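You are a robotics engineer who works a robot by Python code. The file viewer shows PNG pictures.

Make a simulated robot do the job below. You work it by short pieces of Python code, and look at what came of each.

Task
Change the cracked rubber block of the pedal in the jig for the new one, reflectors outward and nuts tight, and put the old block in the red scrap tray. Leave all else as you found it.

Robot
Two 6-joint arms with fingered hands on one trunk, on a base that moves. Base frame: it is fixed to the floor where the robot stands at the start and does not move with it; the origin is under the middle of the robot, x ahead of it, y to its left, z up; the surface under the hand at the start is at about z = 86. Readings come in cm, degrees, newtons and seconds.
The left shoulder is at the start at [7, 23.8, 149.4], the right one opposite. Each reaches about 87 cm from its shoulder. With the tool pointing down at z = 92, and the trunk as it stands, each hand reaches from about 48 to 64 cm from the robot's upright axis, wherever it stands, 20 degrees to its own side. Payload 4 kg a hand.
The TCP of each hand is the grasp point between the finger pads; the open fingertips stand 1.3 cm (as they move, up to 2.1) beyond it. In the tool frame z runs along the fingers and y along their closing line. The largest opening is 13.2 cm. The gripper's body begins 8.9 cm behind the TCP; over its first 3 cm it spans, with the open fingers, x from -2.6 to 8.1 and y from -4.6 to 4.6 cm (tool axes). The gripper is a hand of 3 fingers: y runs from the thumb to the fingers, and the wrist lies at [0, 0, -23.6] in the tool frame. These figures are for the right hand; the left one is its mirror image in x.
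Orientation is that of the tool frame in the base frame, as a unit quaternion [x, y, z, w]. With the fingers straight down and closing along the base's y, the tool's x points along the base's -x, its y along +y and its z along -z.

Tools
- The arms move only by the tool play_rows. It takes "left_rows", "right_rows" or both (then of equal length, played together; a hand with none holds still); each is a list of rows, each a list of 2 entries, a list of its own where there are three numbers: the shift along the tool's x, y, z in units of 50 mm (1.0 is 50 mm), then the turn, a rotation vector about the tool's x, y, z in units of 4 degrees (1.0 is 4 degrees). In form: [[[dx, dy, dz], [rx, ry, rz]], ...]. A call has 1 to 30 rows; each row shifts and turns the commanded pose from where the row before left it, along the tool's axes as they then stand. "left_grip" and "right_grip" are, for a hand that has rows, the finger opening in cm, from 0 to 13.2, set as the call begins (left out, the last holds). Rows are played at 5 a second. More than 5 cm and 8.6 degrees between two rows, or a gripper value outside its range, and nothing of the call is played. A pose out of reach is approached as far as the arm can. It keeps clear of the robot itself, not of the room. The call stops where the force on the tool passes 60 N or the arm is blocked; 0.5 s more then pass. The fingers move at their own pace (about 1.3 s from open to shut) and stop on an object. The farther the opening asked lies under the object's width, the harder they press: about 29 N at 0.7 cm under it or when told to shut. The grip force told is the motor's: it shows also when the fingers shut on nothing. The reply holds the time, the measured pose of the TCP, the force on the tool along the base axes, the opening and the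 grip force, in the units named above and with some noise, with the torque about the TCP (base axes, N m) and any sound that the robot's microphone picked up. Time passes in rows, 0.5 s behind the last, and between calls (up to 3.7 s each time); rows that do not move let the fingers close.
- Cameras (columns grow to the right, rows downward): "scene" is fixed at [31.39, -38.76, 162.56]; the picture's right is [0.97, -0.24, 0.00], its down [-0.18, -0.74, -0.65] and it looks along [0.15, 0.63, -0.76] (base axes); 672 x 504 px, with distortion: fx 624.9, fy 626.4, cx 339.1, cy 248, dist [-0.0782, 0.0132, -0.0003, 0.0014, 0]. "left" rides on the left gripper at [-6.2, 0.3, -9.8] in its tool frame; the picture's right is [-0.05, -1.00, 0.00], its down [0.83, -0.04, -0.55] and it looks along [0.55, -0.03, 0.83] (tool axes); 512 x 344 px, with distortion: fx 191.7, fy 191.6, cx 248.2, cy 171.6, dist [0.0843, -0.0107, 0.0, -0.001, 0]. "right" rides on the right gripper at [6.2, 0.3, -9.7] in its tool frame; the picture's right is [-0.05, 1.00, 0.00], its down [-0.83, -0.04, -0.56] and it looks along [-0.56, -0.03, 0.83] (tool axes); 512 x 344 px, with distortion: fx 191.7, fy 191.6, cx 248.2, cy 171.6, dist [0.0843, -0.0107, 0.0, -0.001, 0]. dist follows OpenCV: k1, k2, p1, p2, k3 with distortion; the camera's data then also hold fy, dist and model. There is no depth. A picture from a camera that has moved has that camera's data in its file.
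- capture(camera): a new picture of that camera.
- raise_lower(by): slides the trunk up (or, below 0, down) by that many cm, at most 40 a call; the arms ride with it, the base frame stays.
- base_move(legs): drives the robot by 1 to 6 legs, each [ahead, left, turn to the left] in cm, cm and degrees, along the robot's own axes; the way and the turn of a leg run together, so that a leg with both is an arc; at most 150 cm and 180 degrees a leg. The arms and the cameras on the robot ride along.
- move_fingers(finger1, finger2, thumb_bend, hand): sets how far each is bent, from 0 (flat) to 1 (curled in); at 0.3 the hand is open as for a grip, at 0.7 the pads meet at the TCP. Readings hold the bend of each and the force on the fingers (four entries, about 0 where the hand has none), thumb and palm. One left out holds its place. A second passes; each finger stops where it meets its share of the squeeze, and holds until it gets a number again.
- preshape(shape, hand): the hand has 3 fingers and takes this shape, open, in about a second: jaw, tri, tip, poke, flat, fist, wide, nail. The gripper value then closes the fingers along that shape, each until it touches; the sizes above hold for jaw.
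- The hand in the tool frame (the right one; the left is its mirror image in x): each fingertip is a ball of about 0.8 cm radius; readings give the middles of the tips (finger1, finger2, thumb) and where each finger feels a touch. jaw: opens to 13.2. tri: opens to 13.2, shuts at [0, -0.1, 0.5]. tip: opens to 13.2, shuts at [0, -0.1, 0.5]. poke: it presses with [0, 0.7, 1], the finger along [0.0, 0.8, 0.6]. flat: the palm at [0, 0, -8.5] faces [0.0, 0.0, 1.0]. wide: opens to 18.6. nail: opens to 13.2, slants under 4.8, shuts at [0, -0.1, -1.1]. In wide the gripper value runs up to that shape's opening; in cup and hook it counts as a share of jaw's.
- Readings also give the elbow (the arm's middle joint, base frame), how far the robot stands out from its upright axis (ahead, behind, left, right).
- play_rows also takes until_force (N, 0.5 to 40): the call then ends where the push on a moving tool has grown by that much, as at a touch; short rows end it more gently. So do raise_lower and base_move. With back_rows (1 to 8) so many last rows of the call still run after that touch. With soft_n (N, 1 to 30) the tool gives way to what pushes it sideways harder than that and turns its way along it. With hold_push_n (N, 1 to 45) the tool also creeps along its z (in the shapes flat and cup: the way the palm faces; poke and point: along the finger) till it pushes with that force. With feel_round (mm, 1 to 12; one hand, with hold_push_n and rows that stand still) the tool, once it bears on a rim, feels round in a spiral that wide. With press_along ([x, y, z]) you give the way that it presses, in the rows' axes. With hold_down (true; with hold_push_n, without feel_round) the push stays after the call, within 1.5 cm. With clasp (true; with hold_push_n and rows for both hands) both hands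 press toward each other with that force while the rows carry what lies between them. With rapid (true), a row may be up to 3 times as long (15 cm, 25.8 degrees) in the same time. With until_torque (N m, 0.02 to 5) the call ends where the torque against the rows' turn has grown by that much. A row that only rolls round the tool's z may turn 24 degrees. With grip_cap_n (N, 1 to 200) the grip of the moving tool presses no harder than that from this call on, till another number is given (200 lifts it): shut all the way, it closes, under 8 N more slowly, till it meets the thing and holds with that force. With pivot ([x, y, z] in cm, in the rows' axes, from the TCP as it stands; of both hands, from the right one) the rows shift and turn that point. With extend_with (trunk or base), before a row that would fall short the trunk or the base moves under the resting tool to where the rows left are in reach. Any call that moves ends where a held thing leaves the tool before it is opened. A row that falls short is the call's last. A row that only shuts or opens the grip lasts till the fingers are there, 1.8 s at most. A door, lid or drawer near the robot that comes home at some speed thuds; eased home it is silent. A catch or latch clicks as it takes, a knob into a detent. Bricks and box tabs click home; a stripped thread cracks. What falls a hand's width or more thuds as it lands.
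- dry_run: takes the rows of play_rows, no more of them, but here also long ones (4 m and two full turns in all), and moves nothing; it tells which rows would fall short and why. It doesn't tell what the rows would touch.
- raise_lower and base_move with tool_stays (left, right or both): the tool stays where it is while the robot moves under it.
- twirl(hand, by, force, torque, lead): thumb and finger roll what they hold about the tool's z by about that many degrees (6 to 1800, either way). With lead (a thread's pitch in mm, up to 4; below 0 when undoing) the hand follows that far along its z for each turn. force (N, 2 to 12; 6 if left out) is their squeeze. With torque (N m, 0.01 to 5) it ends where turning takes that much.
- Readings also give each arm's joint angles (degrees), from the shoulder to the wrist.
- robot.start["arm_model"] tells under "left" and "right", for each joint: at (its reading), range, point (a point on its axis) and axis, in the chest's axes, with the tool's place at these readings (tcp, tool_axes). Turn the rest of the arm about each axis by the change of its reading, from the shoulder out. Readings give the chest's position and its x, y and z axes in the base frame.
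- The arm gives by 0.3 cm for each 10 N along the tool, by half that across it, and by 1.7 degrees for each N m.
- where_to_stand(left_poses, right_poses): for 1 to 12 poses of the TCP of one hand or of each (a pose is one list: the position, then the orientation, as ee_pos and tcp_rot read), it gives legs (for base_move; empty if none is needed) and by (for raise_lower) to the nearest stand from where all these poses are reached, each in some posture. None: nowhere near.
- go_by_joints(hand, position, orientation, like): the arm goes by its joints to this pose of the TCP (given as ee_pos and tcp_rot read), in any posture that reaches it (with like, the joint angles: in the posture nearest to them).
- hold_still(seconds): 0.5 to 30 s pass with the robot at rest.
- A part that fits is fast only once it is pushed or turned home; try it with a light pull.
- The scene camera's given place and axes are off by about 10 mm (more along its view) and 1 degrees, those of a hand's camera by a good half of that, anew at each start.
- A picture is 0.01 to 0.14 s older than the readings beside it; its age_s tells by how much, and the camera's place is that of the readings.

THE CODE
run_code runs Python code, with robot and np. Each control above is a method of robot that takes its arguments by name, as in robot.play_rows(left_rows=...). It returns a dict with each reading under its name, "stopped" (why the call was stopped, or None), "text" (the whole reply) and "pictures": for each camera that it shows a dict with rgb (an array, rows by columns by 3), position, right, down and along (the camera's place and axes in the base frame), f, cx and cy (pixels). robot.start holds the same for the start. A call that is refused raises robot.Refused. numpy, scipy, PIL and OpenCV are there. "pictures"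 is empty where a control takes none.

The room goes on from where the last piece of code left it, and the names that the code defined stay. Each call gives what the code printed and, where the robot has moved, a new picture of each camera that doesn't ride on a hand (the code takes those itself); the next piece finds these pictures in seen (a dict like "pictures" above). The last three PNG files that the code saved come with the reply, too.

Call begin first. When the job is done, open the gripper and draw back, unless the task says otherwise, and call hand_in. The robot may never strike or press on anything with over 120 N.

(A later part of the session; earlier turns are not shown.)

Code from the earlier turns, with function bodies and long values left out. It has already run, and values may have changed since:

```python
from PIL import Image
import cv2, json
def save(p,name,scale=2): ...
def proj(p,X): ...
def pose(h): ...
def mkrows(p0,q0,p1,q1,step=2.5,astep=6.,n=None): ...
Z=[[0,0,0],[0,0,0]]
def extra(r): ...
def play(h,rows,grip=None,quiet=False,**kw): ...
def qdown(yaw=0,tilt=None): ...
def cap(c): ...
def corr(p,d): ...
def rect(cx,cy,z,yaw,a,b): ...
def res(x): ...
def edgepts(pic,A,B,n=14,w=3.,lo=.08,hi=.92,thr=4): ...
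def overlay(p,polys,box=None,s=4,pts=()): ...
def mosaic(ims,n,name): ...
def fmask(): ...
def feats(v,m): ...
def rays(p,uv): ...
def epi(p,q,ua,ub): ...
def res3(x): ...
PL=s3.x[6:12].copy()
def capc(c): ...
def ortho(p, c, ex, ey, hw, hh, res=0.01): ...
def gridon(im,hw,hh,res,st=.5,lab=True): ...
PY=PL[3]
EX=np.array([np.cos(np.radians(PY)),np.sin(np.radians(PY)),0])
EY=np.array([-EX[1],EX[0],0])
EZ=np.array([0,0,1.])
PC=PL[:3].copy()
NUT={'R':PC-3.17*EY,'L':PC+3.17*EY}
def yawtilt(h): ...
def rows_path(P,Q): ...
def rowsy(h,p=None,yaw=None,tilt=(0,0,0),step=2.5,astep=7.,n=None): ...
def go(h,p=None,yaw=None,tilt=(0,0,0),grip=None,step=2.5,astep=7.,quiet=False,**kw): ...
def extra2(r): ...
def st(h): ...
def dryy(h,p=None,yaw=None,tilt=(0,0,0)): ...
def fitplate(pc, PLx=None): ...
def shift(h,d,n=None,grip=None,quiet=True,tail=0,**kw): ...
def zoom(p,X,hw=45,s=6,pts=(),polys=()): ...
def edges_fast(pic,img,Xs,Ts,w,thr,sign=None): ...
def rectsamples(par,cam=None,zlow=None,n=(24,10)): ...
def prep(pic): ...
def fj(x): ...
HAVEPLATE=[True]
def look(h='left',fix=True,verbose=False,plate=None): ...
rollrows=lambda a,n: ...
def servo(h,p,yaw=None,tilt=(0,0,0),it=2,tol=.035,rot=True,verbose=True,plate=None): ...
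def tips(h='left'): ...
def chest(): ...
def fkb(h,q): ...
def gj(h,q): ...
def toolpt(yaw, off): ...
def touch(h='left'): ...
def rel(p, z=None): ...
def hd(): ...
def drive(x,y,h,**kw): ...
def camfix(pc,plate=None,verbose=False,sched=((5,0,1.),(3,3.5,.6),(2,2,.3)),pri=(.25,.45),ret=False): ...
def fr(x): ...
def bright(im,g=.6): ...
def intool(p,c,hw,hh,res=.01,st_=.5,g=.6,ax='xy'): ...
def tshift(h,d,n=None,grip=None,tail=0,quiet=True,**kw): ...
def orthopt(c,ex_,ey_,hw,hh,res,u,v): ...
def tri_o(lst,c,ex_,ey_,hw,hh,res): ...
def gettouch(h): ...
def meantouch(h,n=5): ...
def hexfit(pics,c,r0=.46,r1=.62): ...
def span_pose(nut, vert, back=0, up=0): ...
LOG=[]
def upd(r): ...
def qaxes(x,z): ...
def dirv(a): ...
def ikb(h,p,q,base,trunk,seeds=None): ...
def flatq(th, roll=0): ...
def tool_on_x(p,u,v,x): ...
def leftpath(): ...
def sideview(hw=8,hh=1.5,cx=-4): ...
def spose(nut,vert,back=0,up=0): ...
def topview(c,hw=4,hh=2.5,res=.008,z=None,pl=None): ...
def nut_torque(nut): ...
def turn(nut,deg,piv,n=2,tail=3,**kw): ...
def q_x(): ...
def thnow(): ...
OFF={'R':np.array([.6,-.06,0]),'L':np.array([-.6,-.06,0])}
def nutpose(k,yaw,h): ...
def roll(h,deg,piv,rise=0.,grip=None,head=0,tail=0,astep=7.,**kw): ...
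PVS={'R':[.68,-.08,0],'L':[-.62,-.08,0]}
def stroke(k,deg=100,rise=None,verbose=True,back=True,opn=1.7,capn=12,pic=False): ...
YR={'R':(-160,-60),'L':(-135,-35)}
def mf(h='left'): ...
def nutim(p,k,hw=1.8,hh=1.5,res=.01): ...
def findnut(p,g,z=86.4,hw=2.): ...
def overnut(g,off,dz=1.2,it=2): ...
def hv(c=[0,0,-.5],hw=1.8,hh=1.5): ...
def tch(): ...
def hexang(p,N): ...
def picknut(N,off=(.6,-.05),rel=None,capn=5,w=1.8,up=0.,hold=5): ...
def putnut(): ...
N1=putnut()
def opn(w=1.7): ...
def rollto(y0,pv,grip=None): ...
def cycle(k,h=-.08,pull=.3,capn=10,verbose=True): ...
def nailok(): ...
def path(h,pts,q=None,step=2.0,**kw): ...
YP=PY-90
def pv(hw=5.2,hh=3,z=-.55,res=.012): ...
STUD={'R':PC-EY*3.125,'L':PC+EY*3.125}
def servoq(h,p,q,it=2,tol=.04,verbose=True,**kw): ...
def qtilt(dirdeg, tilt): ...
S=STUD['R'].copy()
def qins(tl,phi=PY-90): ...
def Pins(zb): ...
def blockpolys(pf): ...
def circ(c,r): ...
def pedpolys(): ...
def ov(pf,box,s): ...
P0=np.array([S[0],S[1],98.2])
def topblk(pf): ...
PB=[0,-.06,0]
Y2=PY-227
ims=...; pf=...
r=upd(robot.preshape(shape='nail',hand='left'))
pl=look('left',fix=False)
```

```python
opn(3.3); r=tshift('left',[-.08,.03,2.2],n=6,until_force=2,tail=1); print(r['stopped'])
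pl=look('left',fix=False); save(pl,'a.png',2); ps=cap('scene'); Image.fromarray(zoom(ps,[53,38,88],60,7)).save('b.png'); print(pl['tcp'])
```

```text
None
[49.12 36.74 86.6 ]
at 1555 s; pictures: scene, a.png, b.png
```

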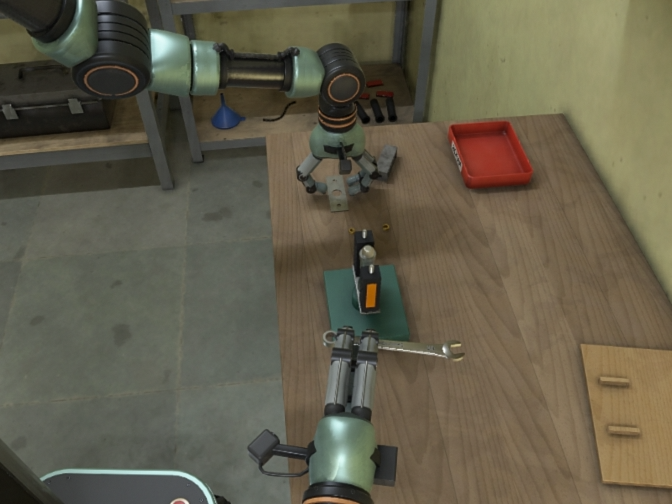

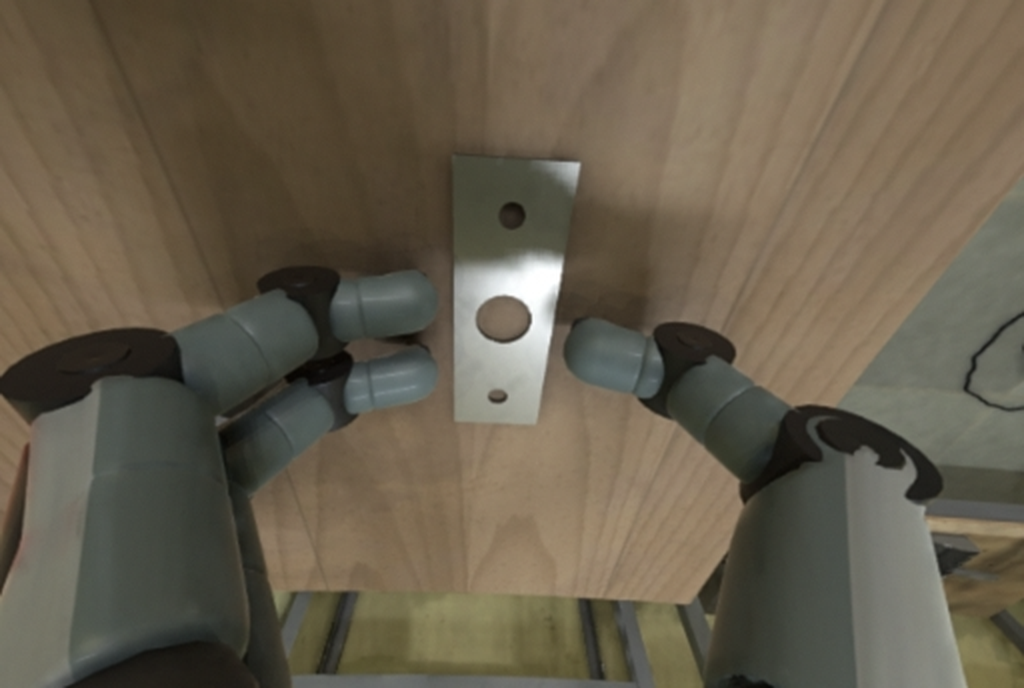

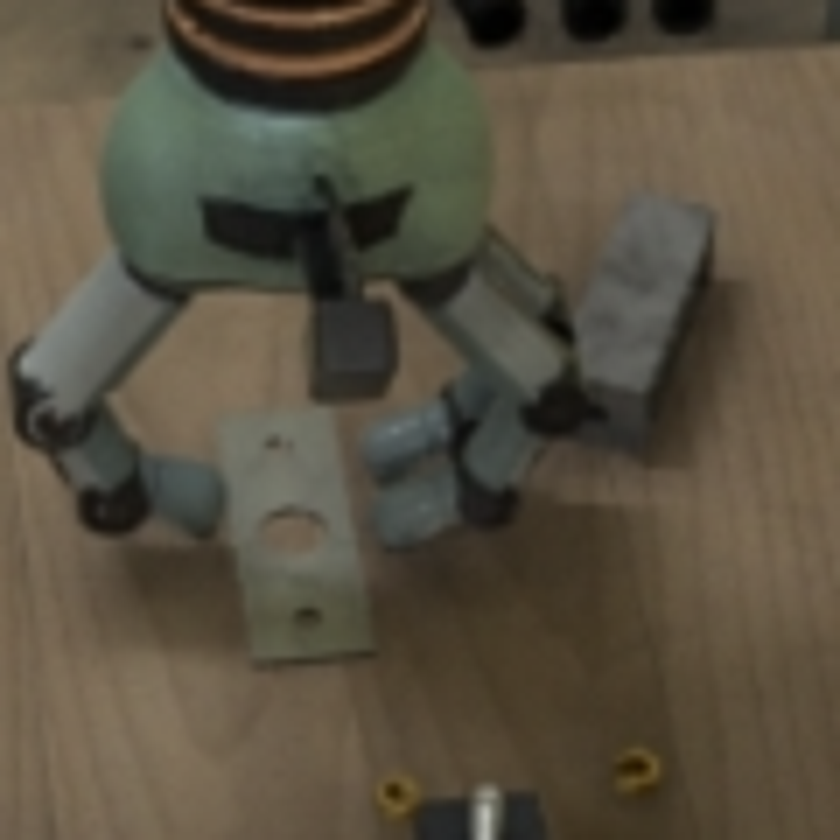

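```python
r=tshift('left',[0,-.05,1.4],n=12,until_force=2.5); tch()
r=play('left',[Z]*6,3.3,quiet=True,hold_push_n=3); tch(); ims=[pv()]
r=play('left',[Z]*10,0,quiet=True,hold_push_n=3,grip_cap_n=6); tch(); tips(); ims+=[pv()]
r=tshift('left',[0,0,-1.2],n=3,tail=2); tch(); ims+=[pv()]
r=upd(robot.hold_still(seconds=6)); tch(); ims+=[pv()]
mosaic(ims,2,'a.png')
```

```text
t 1558 w 3.33 ff [0.4 0.3 0. ] touch [[-1.09, 1.94, -0.32], None, None] F [0.  0.1 0.6] z 85.69 stopped in row 11 (left hand): the force on the tool changed by as much as was asked; the commanded pose now lies on the row's line, as far along as the tool got
   t 1559 w 3.32 ff [1.8 1.7 0.1] touch [[-1.11, 2.02, -0.25], [1.27, 2.05, -0.32], None] F [0.61 0.31 2.96] z 85.69 
   t 1562 w 2.34 ff [2.8 2.6 4.5] touch [[-1.19, 1.38, -0.48], [1.13, 1.37, -0.52], [-0.06, -1.53, -0.38]] F [0.95 0.06 3.47] z 85.85 
   tips [[-1.2, 1.86, -1.04], [1.25, 1.91, -1.1], [0.03, -2.15, -1.18]] ff [2.8, 2.6, 0.0, 0.0, 4.5, 0.0] w 2.34 g 5.0 F [0.95, 0.06, 3.47] T [0.0, -0.02, -0.02]
   t 1563 w 2.20 ff [2.8 2.7 5.5] touch [[-1.19, 1.49, -0.3], [1.1, 1.45, -0.26], [0.0, -1.6, -0.46]] F [-0.13  0.11 -0.34] z 86.91 
   t 1569 w 2.20 ff [2.9 2.7 5.5] touch [[-1.21, 1.41, -0.32], [1.09, 1.38, -0.39], [0.01, -1.64, -0.32]] F [ 0.   -0.05 -0.36] z 86.95
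at 1569 s; pictures: scene, a.png
```

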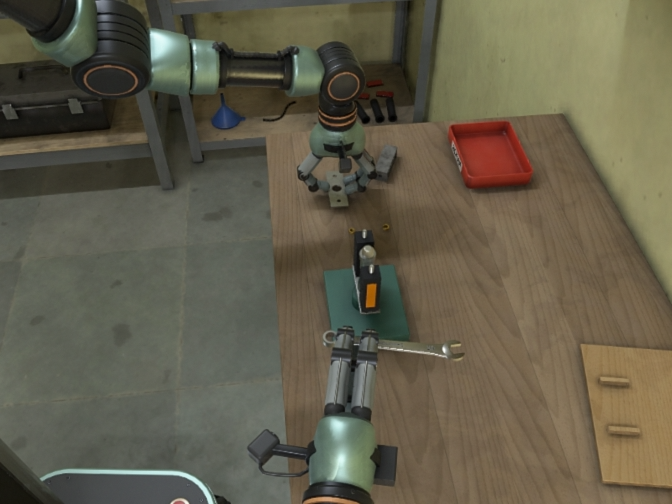

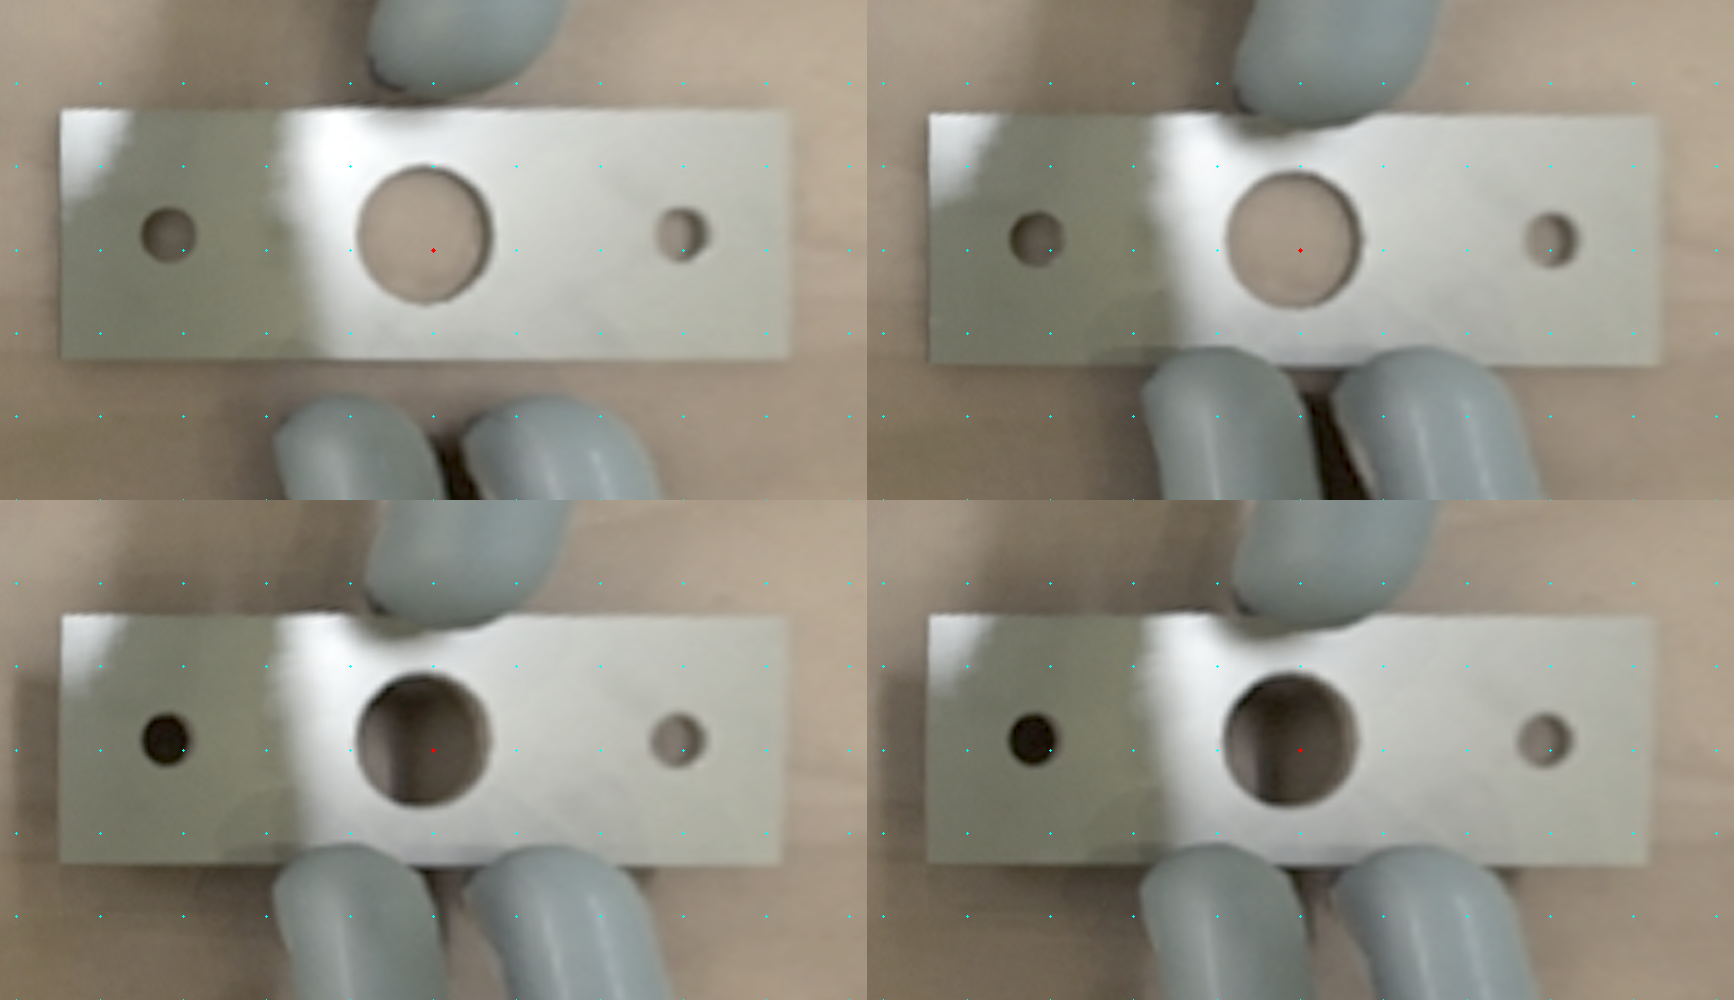

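```python
PT=np.array([-.04,-.13,-.40]); qY=qdown(YP); TIPZ=99.75
def Ppl(ztop): return np.array([PC[0],PC[1],ztop])-qY.apply(PT)
p,q=pose('left')
rows=path('left',[p+[0,0,4],(49,34,96),(48.6,27,101.5),Ppl(101.9)],step=2.)
r=play('left',rows+[Z],quiet=True); tch()
def platepolys(pf):
    T=lambda a: pf['tcp']+pf['q'].apply(a); a=np.linspace(0,2*np.pi,25)
    return [np.array([T(PT+[x+r*np.cos(t),r*np.sin(t),0]) for t in a]) for x,r in ((-3.125,.33),(3.125,.33),(0,.84))]
def ovp(pf):
    pp=[circ([S[0],S[1],TIPZ],.22),circ([PC[0],PC[1],99.68],.53),circ([STUD['L'][0],STUD['L'][1],TIPZ],.22)]
    return overlay(pf,platepolys(pf)+pp,(215,70,290,225),6,())
if not r['stopped']:
    pf=servoq('left',Ppl(101.5),qY,tol=.03); ims=[ovp(pf)]
    pf=servoq('left',Ppl(100.4),qY,tol=.03,until_force=2); ims+=[ovp(pf)]; tch(); look('left',verbose=True)
    mosaic(ims,2,'a.png')
```

```text
t 1573 w 2.20 ff [2.7 2.7 5.4] touch [[-1.2, 1.39, -0.3], [1.09, 1.34, -0.34], [0.06, -1.63, -0.28]] F [-0.9 -1.  -0.3] z 101.41 
servo err [-0.01 -0.06  0.06] [ 0.01  0.11 -0.16]
servo err [ 0.07 -0.01 -0.  ] [ 0.03  0.04 -0.15]
   t 1576 w 2.20 ff [2.7 2.7 5.4] touch [[-1.17, 1.42, -0.27], [1.12, 1.4, -0.32], [-0.02, -1.64, -0.29]] F [-0.2  0.1  0.2] z 99.97 
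camfix [-0.01  0.04 -0.03  0.09 -0.03 -0.01] jig 85 / 85 plate 0 / 0
at 1576 s; pictures: scene, a.png
```

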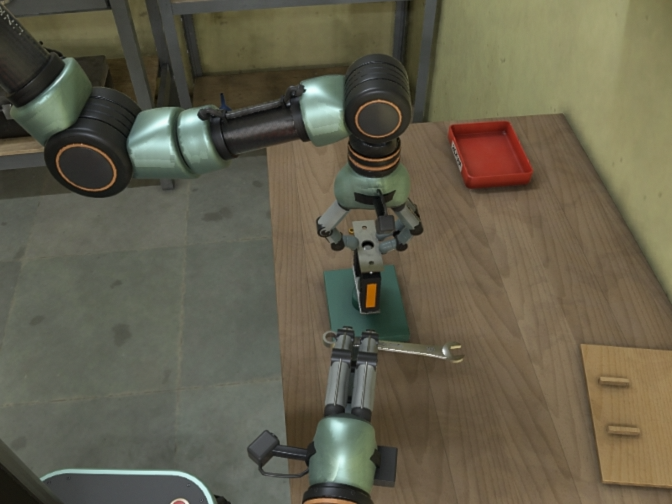

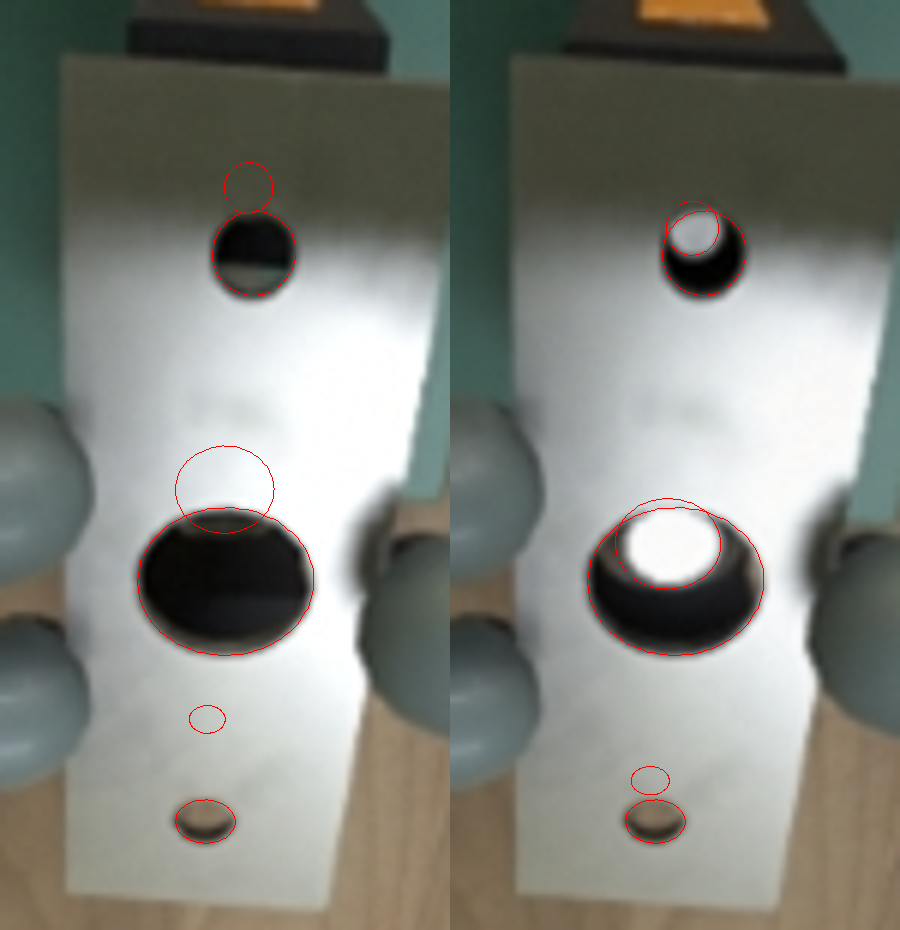

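```python
r=shift('left',[.04,0,-.9],n=9,until_force=2.0); tch()
pf=look('left'); print('plate top',pf['tcp']+pf['q'].apply(PT)-PC); ims=[ovp(pf)]
if not r['stopped']:
    r=shift('left',[0,0,-1.0],n=10,until_force=2.0); tch()
    pf=look('left'); print('plate top',pf['tcp']+pf['q'].apply(PT)-PC); ims+=[ovp(pf)]
mosaic(ims,2,'a.png')
```

```text
t 1578 w 2.20 ff [2.7 2.8 5.6] touch [[-1.25, 1.42, -0.33], [1.16, 1.44, -0.27], [-0.07, -1.57, -0.24]] F [ 0.5  0.3 -0.9] z 99.16 
plate top [0.03 0.01 0.81]
   t 1580 w 2.23 ff [2.9 2.9 6. ] touch [[-1.19, 1.36, -0.34], [1.23, 1.41, -0.36], [-0.04, -1.54, -0.39]] F [ 0.4 -0.3  0.5] z 98.65 stopped in row 7 (left hand): the force on the tool changed by as much as was asked; the commanded pose now lies on the row's line, as far along as the tool got
plate top [-0.03 -0.04  0.24]
at 1580 s; pictures: scene, a.png
```

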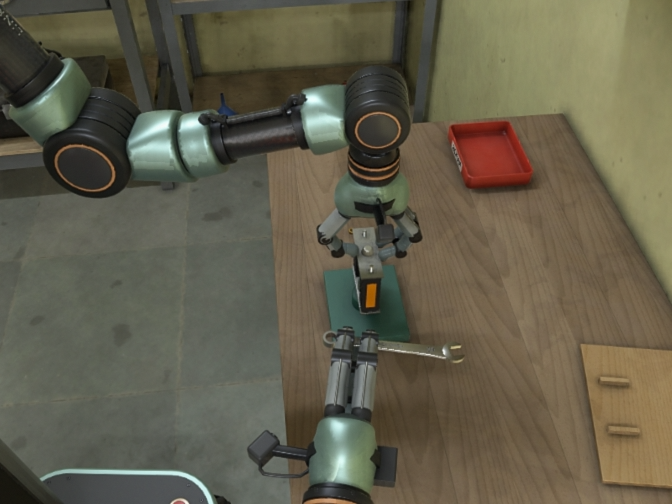

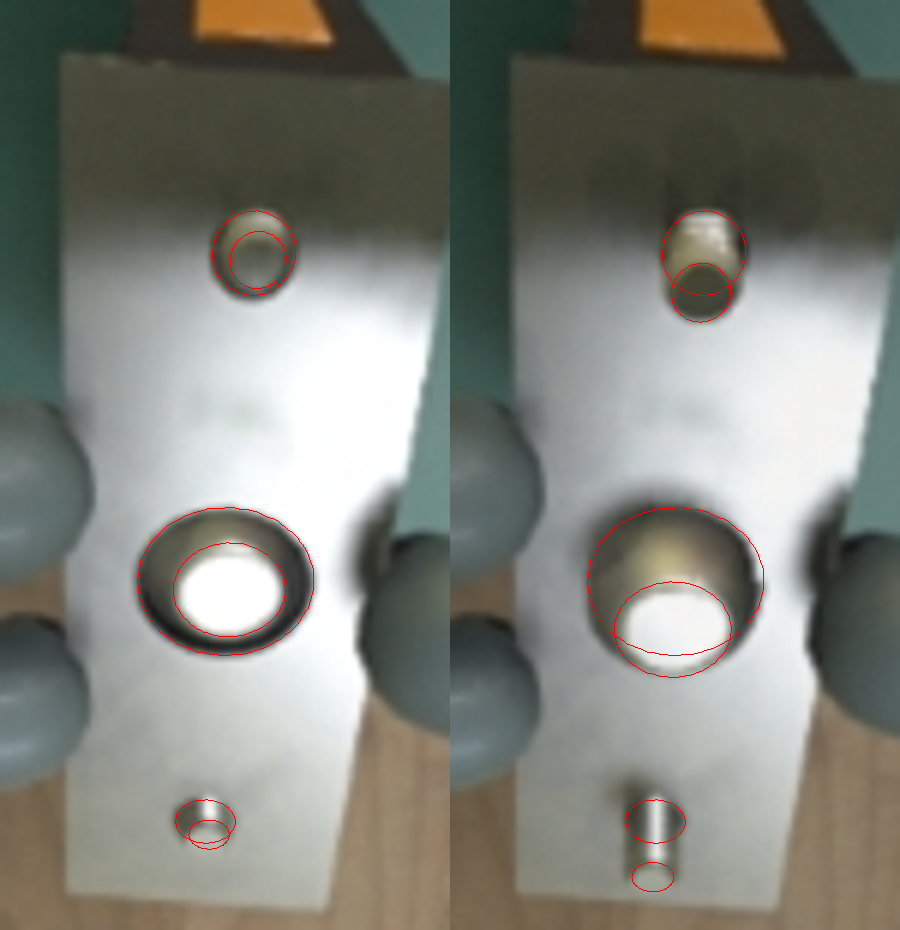

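```python
r=shift('left',[0,0,-.45],n=6,until_force=3.5); tch()
pf=look('left'); print('plate top',pf['tcp']+pf['q'].apply(PT)-PC)
opn(4.0); shift('left',[0,0,3.2],n=4,tail=1)
pf=look('left',plate=False,verbose=True); 
def rectpoly(PLv): 
    return np.array([PC+a*1.54*EX+b*4.49*EY for a,b in ((1,1),(1,-1),(-1,-1),(-1,1))])
Image.fromarray(overlay(pf,[rectpoly(PL)],(215,60,295,205),6,())).save('a.png')
look('left',plate=True,verbose=True)
shift('right',[0,0,-9.5],n=6,tail=1); pr=look('right',fix=False); print(pose('right')[0])
Image.fromarray(gridon(bright(ortho(pr,PC-EY*4.49+[0,0,-3],EX,EZ,5,5.5,.012),.7),5,5.5,.012,st=1)).save('b.png')
```

```text
t 1581 w 2.22 ff [3.1 3.1 5.8] touch [[-1.19, 1.4, -0.37], [1.19, 1.41, -0.37], [0.02, -1.58, -0.4]] F [-0.2  0.2 -0.1] z 98.62 stopped in row 5 (left hand): the force on the tool changed by as much as was asked; the commanded pose now lies on the row's line, as far along as the tool got
plate top [ 0.01 -0.05  0.22]
camfix [ 0.04 -0.01  0.05  0.19  0.02  0.09] jig 94 / 95 plate 0 / 0
camfix [ 0.06 -0.2   0.02 -0.19  0.05 -0.12] jig 92 / 96 plate 82 / 84
[ 40.82  -8.21 100.31]
at 1586 s; pictures: scene, a.png, b.png
```

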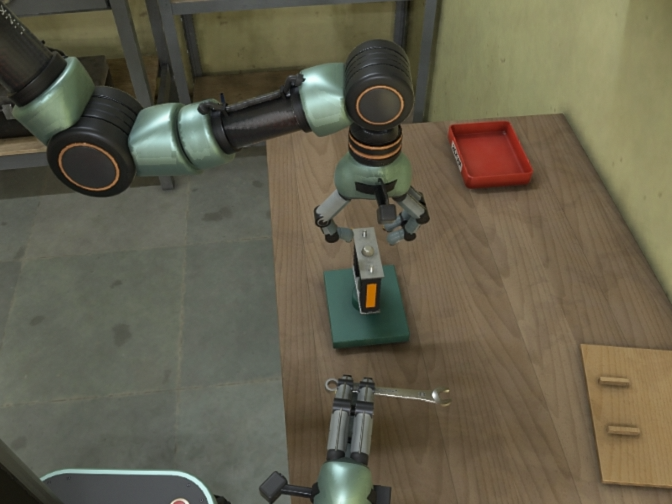

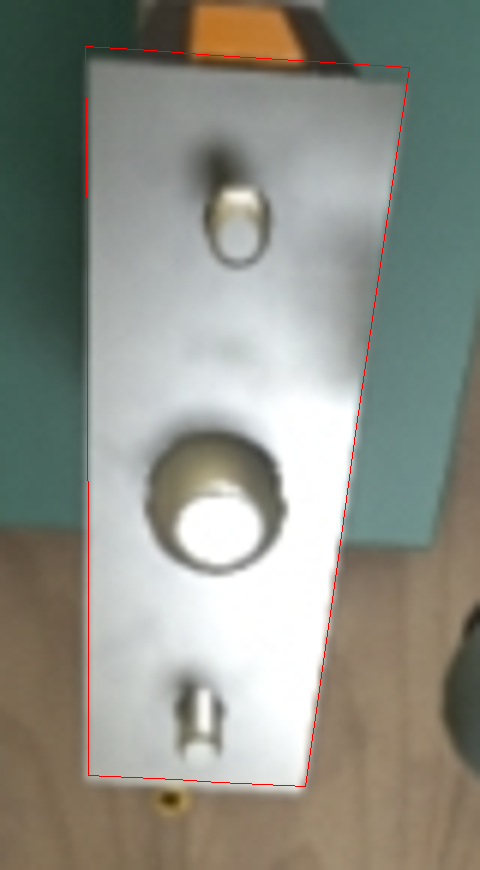

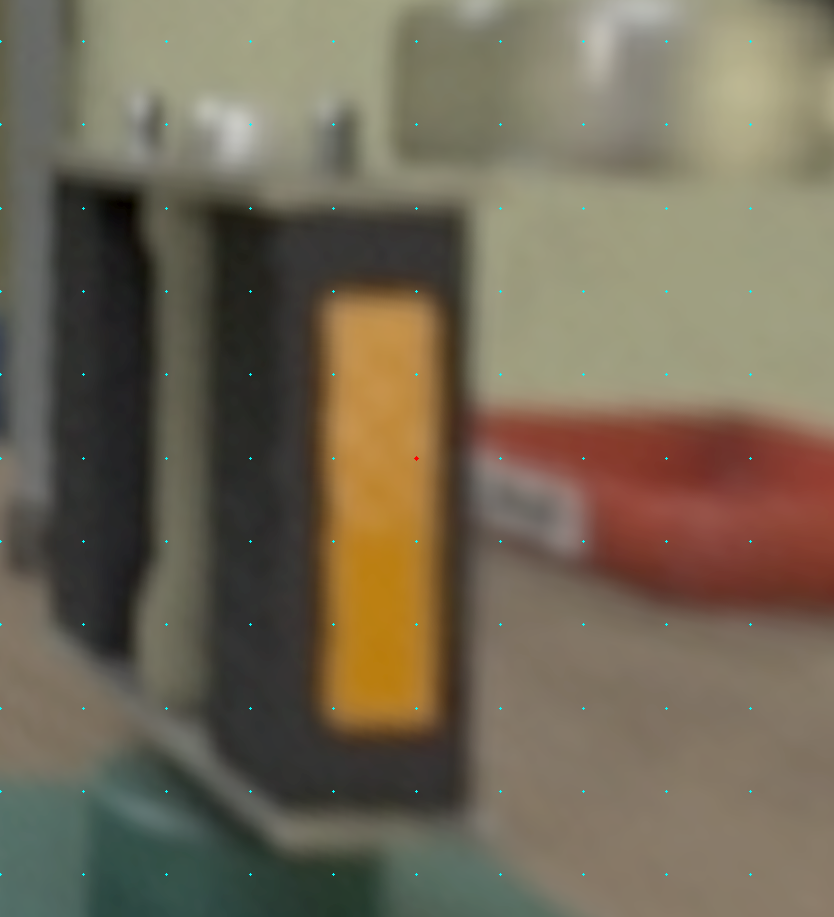

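```python
HAVEPLATE[0]=True
pf=servo('left',[47.59,11.8,101.69],-95.8)
a,_=topview(PC,3,5.2,.012,z=PL[2],pl=pf); Image.fromarray(a).save('a.png')
shift('right',[0,0,1.7],n=2,tail=1); pr=look('right',fix=False); print(pose('right')[0])
Image.fromarray(gridon(bright(ortho(pr,PC-EY*4.49+[0,0,-.2],EX,EZ,3,2,.008),.7),3,2,.008)).save('b.png')
```

```text
servo err [ 0.04  0.08 -0.02] [0.32 0.25 0.18]
[ 40.75  -8.15 101.95]
at 1588 s; pictures: scene, a.png, b.png
```

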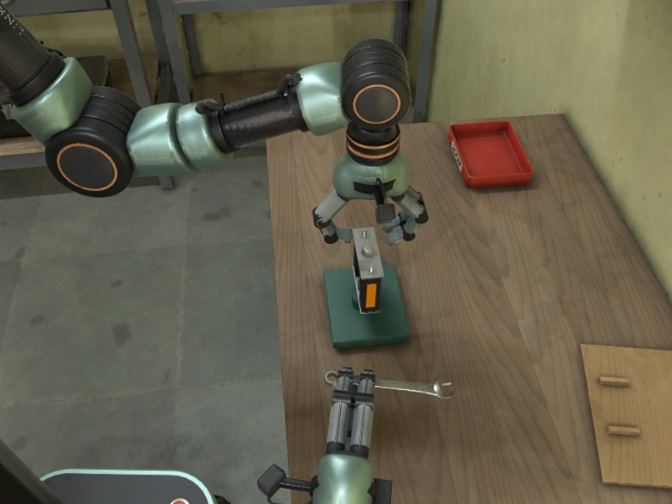

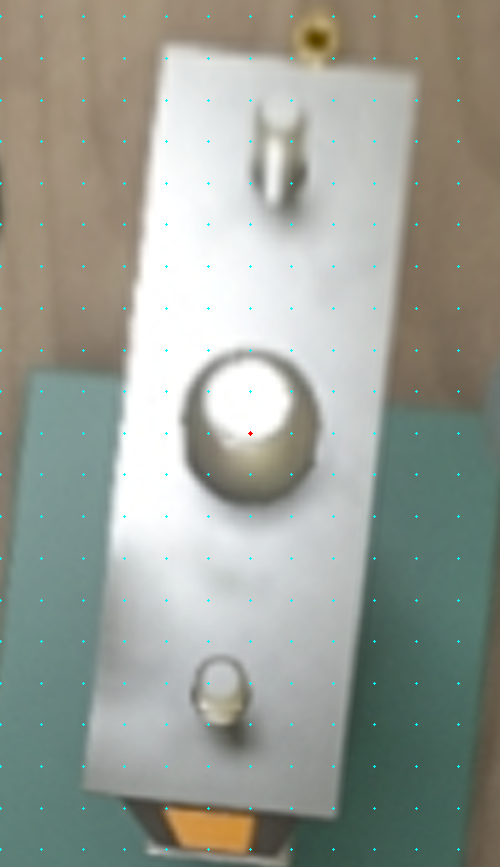

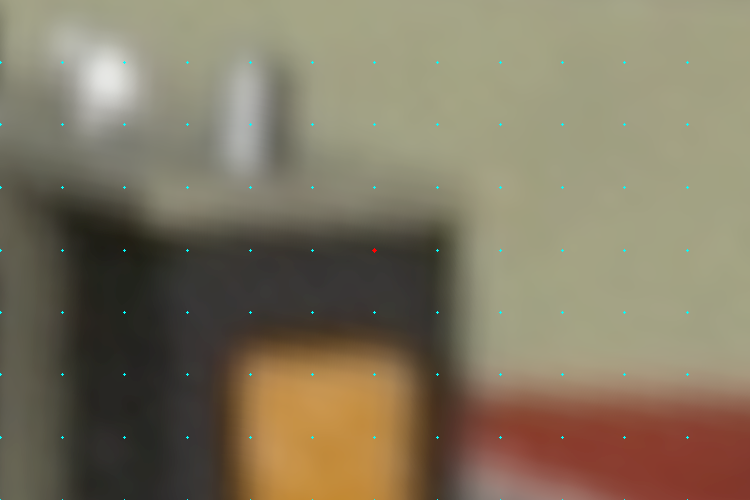

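```python
go('left',[48.6,26.5,101.5],-80,grip=1.8,quiet=True); go('left',[49.3,26.9,88.0],-60,quiet=True)
N1,ims=picknut(N1,rel=26,off=(.55,.03),hold=4)
mosaic(ims,2,'a.png'); print(nailok(),yawtilt('left'))
```

```text
nut [49.65 27.38 86.4 ] score 1.35 in tool [0.44 0.06 0.38]
vertex rel. to tool x (CCW from above) 29.621803271223186
nut [49.55 27.38 86.4 ] score 1.44 in tool [0.51 0.04 0.08]
   t 1601 w 1.82 ff [1.1 0.1 1.9] touch [[-1.15, 1.64, -0.33], None, [0.0, -1.77, -0.36]] F [ 0.8  -0.14  2.39] z 85.61 
   t 1603 w 0.27 ff [0.1 5.6 4. ] touch [None, [0.91, 0.73, -0.32], [0.48, -0.62, -0.4]] F [-0.16  0.28  2.75] z 85.67 
   tips [[-1.17, 0.49, -1.15], [1.19, 1.13, -1.09], [0.01, -1.14, -1.25]] ff [0.1, 5.6, 0.0, 0.1, 4.0, 0.0] w 0.27 g 5.1 F [-0.16, 0.28, 2.75] T [0.04, 0.0, 0.03]
   t 1604 w 0.15 ff [0.  3.6 3.6] touch [None, [0.66, 0.5, -0.42], [0.48, -0.51, -0.44]] F [ 0.02 -0.1   0.18] z 86.76 
   t 1608 w 0.12 ff [0.  3.6 3.6] touch [None, [0.73, 0.5, -0.3], [0.49, -0.52, -0.43]] F [ 0.08  0.07 -0.07] z 86.75 
   tips [[-1.17, 0.49, -1.15], [1.16, 1.07, -1.02], [0.0, -1.15, -1.03]] ff [0.0, 3.6, 0.1, 0.1, 3.6, 0.1] w 0.12 g 5.4 F [0.08, 0.07, -0.07] T [0.02, -0.02, -0.01]
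True (np.float64(-56.30669300558799), array([0.11, 0.2 , 0.  ]))
at 1608 s; pictures: scene, a.png
```

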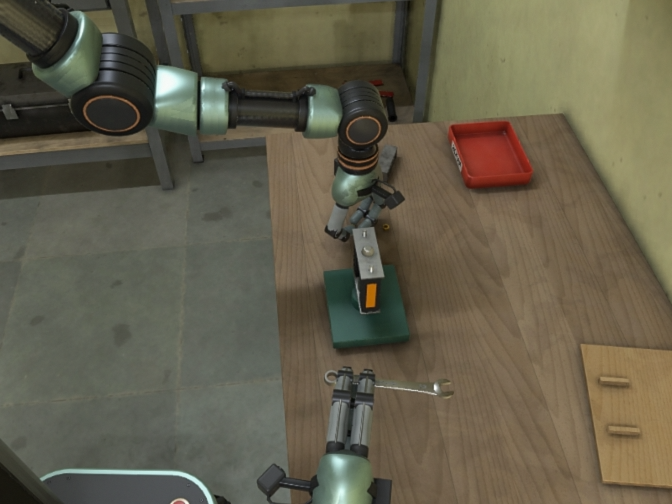

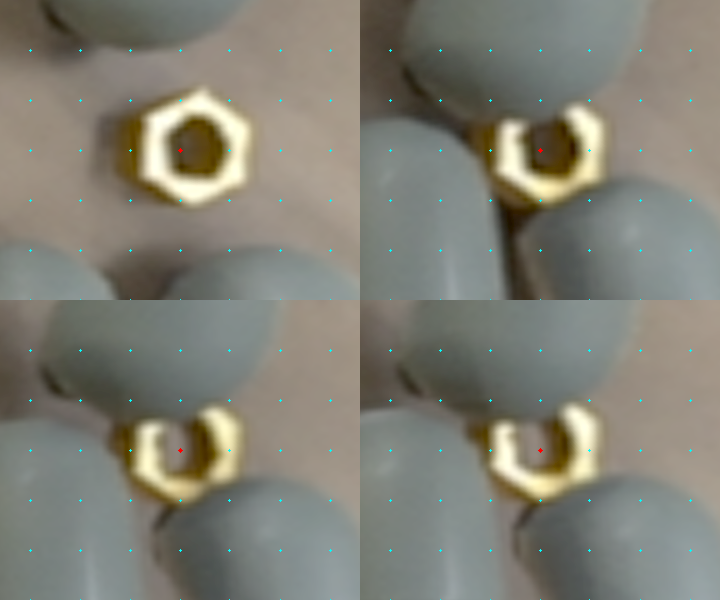

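```python
NT=np.array([.59,-.01,-.15])   # centre of the nut's underside in the tool frame
SR=NUT['R']-.04*EY; SL=NUT['L']-.04*EY
yw=-60; qN=qdown(yw)
def Pn(Sx,zb,q): return np.array([Sx[0],Sx[1],zb])-q.apply(NT)
p,q=pose('left')
rows=mkrows(p,q,p+[0,0,14.2],qN,2.)+mkrows(p+[0,0,14.2],qN,Pn(SR,101.0,qN),qN,2.)+[Z]
r=play('left',rows,quiet=True); tch()
def ovn(pf,Sx):
    T=lambda a: pf['tcp']+pf['q'].apply(a); a=np.linspace(0,2*np.pi,25)
    P=[np.array([T(NT+[.31*np.cos(t),.31*np.sin(t),dz]) for t in a]) for dz in (0,-.47)]+[circ([Sx[0],Sx[1],TIPZ],.22)]
    c=proj(pf,T(NT))[0]; box=(int(c[0])-20,int(c[1])-24,int(c[0])+20,int(c[1])+20)
    return overlay(pf,P,box,12,())
if not r['stopped']:
    pf=servoq('left',Pn(SR,100.6,qN),qN,tol=.03,it=1); ims=[ovn(pf,SR)]
    pf=servoq('left',Pn(SR,100.0,qN),qN,tol=.025,it=2); ims+=[ovn(pf,SR)]; tch()
    ims+=[cv2.resize(intool(pf,[.55,0,-.6],1.2,1.3,.01),None,fx=2,fy=2)]
    mosaic(ims,3,'a.png')
```

```text
t 1612 w 0.12 ff [0.1 3.6 3.5] touch [None, [0.66, 0.44, -0.28], [0.58, -0.47, -0.34]] F [-0.7 -0.3  0.6] z 100.82 
servo err [-0.01 -0.05  0.  ] [-0.3   0.04 -0.24]
servo err [0.01 0.03 0.01] [-0.3   0.01 -0.19]
   t 1613 w 0.12 ff [0.1 3.6 3.5] touch [None, [0.66, 0.47, -0.35], [0.49, -0.55, -0.42]] F [0.2 0.7 0.2] z 99.95
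at 1613 s; pictures: scene, a.png
```

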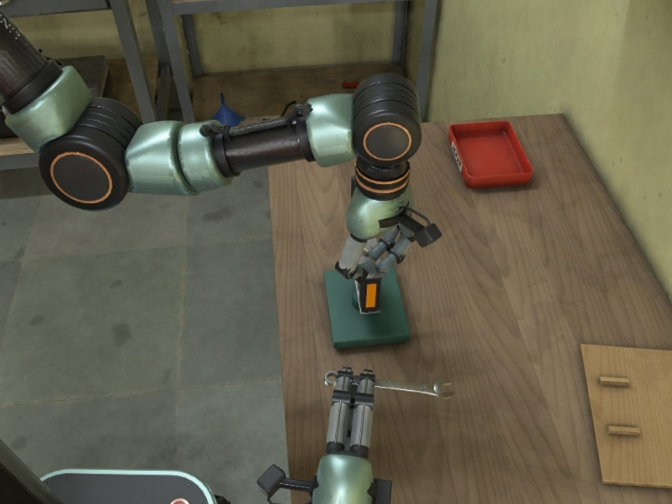

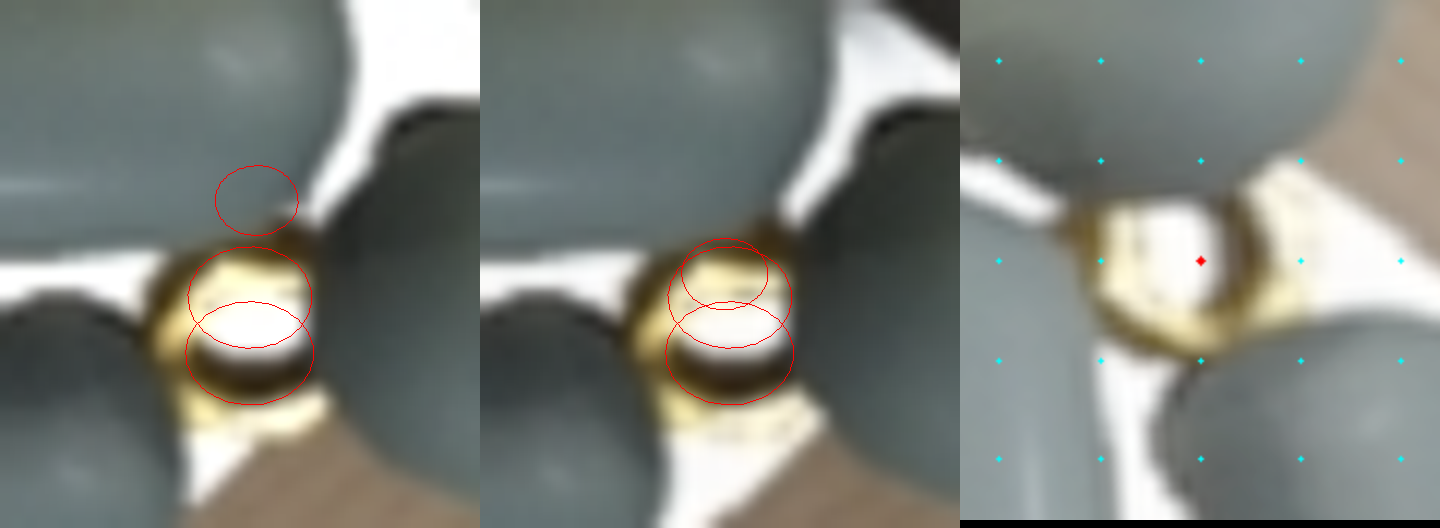

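```python
r=shift('left',[.01,.02,-.55],n=8,until_force=1.3); tch()
pf=look('left'); print('nut underside',pf['tcp']+pf['q'].apply(NT)-SR); ims=[ovn(pf,SR)]
if not r['stopped']:
    r=shift('left',[0,0,-.45],n=7,until_force=1.3); tch()
    pf=look('left'); print('nut underside',pf['tcp']+pf['q'].apply(NT)-SR); ims+=[ovn(pf,SR)]
ims+=[cv2.resize(intool(pf,[.55,0,-.6],1.2,1.3,.01),None,fx=2,fy=2)]
mosaic(ims,3,'a.png')
```

```text
t 1615 w 0.12 ff [0.1 3.6 3.7] touch [None, [0.76, 0.51, -0.28], [0.58, -0.53, -0.46]] F [ 0.4 -0.3  0.4] z 99.37 
nut underside [0.02 0.06 0.63]
   t 1617 w 0.12 ff [0.  4.2 4.4] touch [None, [0.71, 0.51, -0.42], [0.46, -0.44, -0.29]] F [-0.2 -0.1  0.4] z 99.25 stopped in row 5 (left hand): the force on the tool changed by as much as was asked; the commanded pose now lies on the row's line, as far along as the tool got
nut underside [ 0.05 -0.04  0.57]
at 1617 s; pictures: scene, a.png
```

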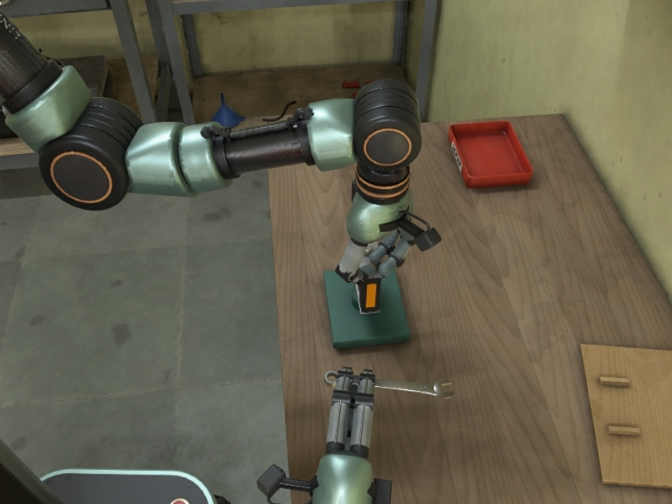

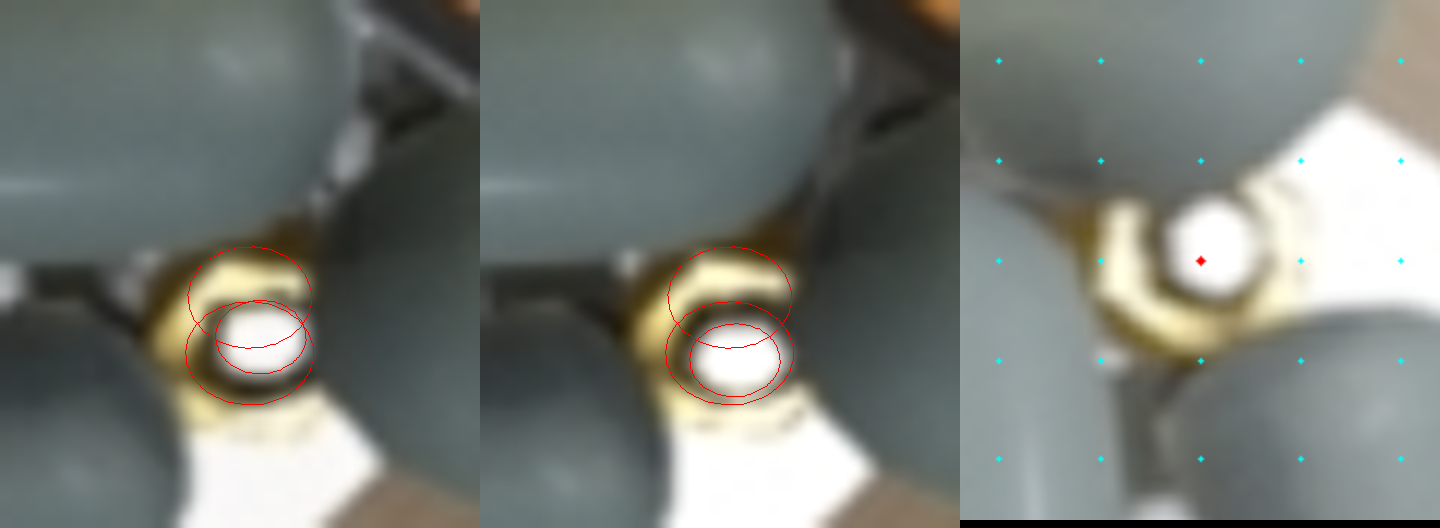

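```python
TURNED={'R':0.,'L':0.}
r=roll('left',-100,[.59,-.01,0],astep=6,tail=1,hold_push_n=2); tch(); print(r['left_wrist_torque']); TURNED['R']+=100
pf=look('left'); ims=[nutim(pf,'R')]; print(pf['tcp']+pf['q'].apply(NT)-SR)
opn(); pf=look('left'); ims+=[nutim(pf,'R')]
rollto(-60,PVS['R'],1.7); pf=look('left'); ims+=[nutim(pf,'R')]
mosaic(ims,3,'a.png')
```

```text
t 1621 w 0.15 ff [0.1 4.8 5.5] touch [None, [0.65, 0.5, -0.46], [0.55, -0.42, -0.42]] F [-2.5 -0.4  2.4] z 99.17 
[0.03, 0.0, -0.01]
[-0.02  0.05  0.43]
at 1625 s; pictures: scene, a.png
```

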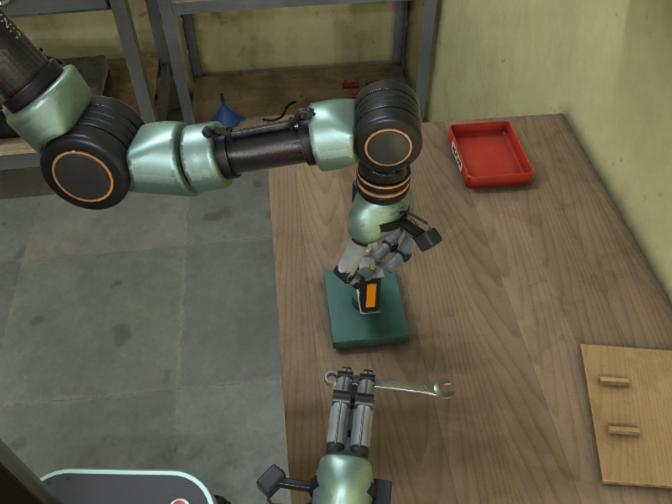

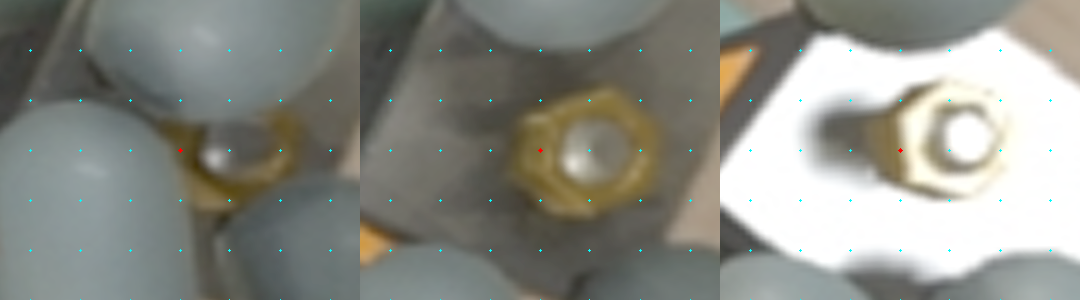

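```python
OFF['R']=np.array([.6,-.04,0]); PVS['R']=[.6,-.04,0]; OFF['L']=np.array([-.58,-.03,0]); PVS['L']=[-.58,-.03,0]
NUT0={k:v.copy() for k,v in NUT.items()}; NUT['R']=SR.copy(); NUT['L']=SL.copy()
def cycleCW(k,h=None,capn=9,push=None):
    y1,y0=YR[k]; pv=PVS[k]
    h=max(-.1,.25-TURNED[k]/3600) if h is None else h
    rollto(y0,pv,1.7)
    pf=servo('left',nutpose(k,y0,h),y0,verbose=False,it=1,tol=.06)
    r=play('left',[Z]*4,0,quiet=True,grip_cap_n=capn)
    r=roll('left',y1-y0,pv,rise=-.03,tail=3,astep=8.); TURNED[k]+=y0-y1
    print('%d h %.2f w %.2f ff %s touch %s F %s T %s'%(TURNED[k],h,r['left_width'],np.array(r['left_finger forces'])[[0,1,4]],r.get('left_touch'),mf(),r['left_wrist_torque']),r['stopped'] or '')
    opn(); return pf
ims=[]
for i in range(6):
    pf=cycleCW('R'); ims.append(nutim(pf,'R'))
mosaic(ims,3,'a.png'); print(LOG[-2:])
```

```text
200 h 0.22 w 0.00 ff [ 0.1  7.7 10.1] touch [None, [0.84, 0.43, -0.79], [0.41, -0.52, -0.71]] F [ 0.97 -1.11  0.2 ] T [-0.03, -0.03, 0.02] 
300 h 0.19 w 0.01 ff [0.  7.2 8.4] touch [None, [0.76, 0.55, -0.43], [0.48, -0.51, -0.4]] F [-1.26  0.94  3.17] T [-0.02, -0.01, 0.04] 
400 h 0.17 w 0.16 ff [0.  5.6 5.1] touch [None, [0.77, 0.38, -0.63], [0.48, -0.47, -0.44]] F [-0.69  1.74  0.03] T [0.01, -0.01, 0.0] 
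500 h 0.14 w 0.08 ff [0.  6.5 9.2] touch [None, [0.75, 0.36, -0.67], [0.41, -0.54, -0.66]] F [-1.3  -0.77  0.11] T [0.0, -0.01, 0.03] 
600 h 0.11 w 0.13 ff [0.  7.3 7.7] touch [None, [0.76, 0.48, -0.34], [0.45, -0.48, -0.43]] F [-1.29 -0.66  2.86] T [-0.02, -0.03, 0.0] 
700 h 0.08 w 0.00 ff [0.  6.6 9.7] touch [None, [0.85, 0.41, -0.62], [0.36, -0.46, -0.59]] F [-2.22 -0.7  -0.22] T [-0.04, 0.02, -0.02] 
['MISHAP 4: nut R slipped from left pinch and fell ~14 cm on the bench', (1134.6, 'stopped in row 2 (left hand): the held thing left the tool; the commanded pose is now the measured one')]
at 1684 s; pictures: scene, a.png
```

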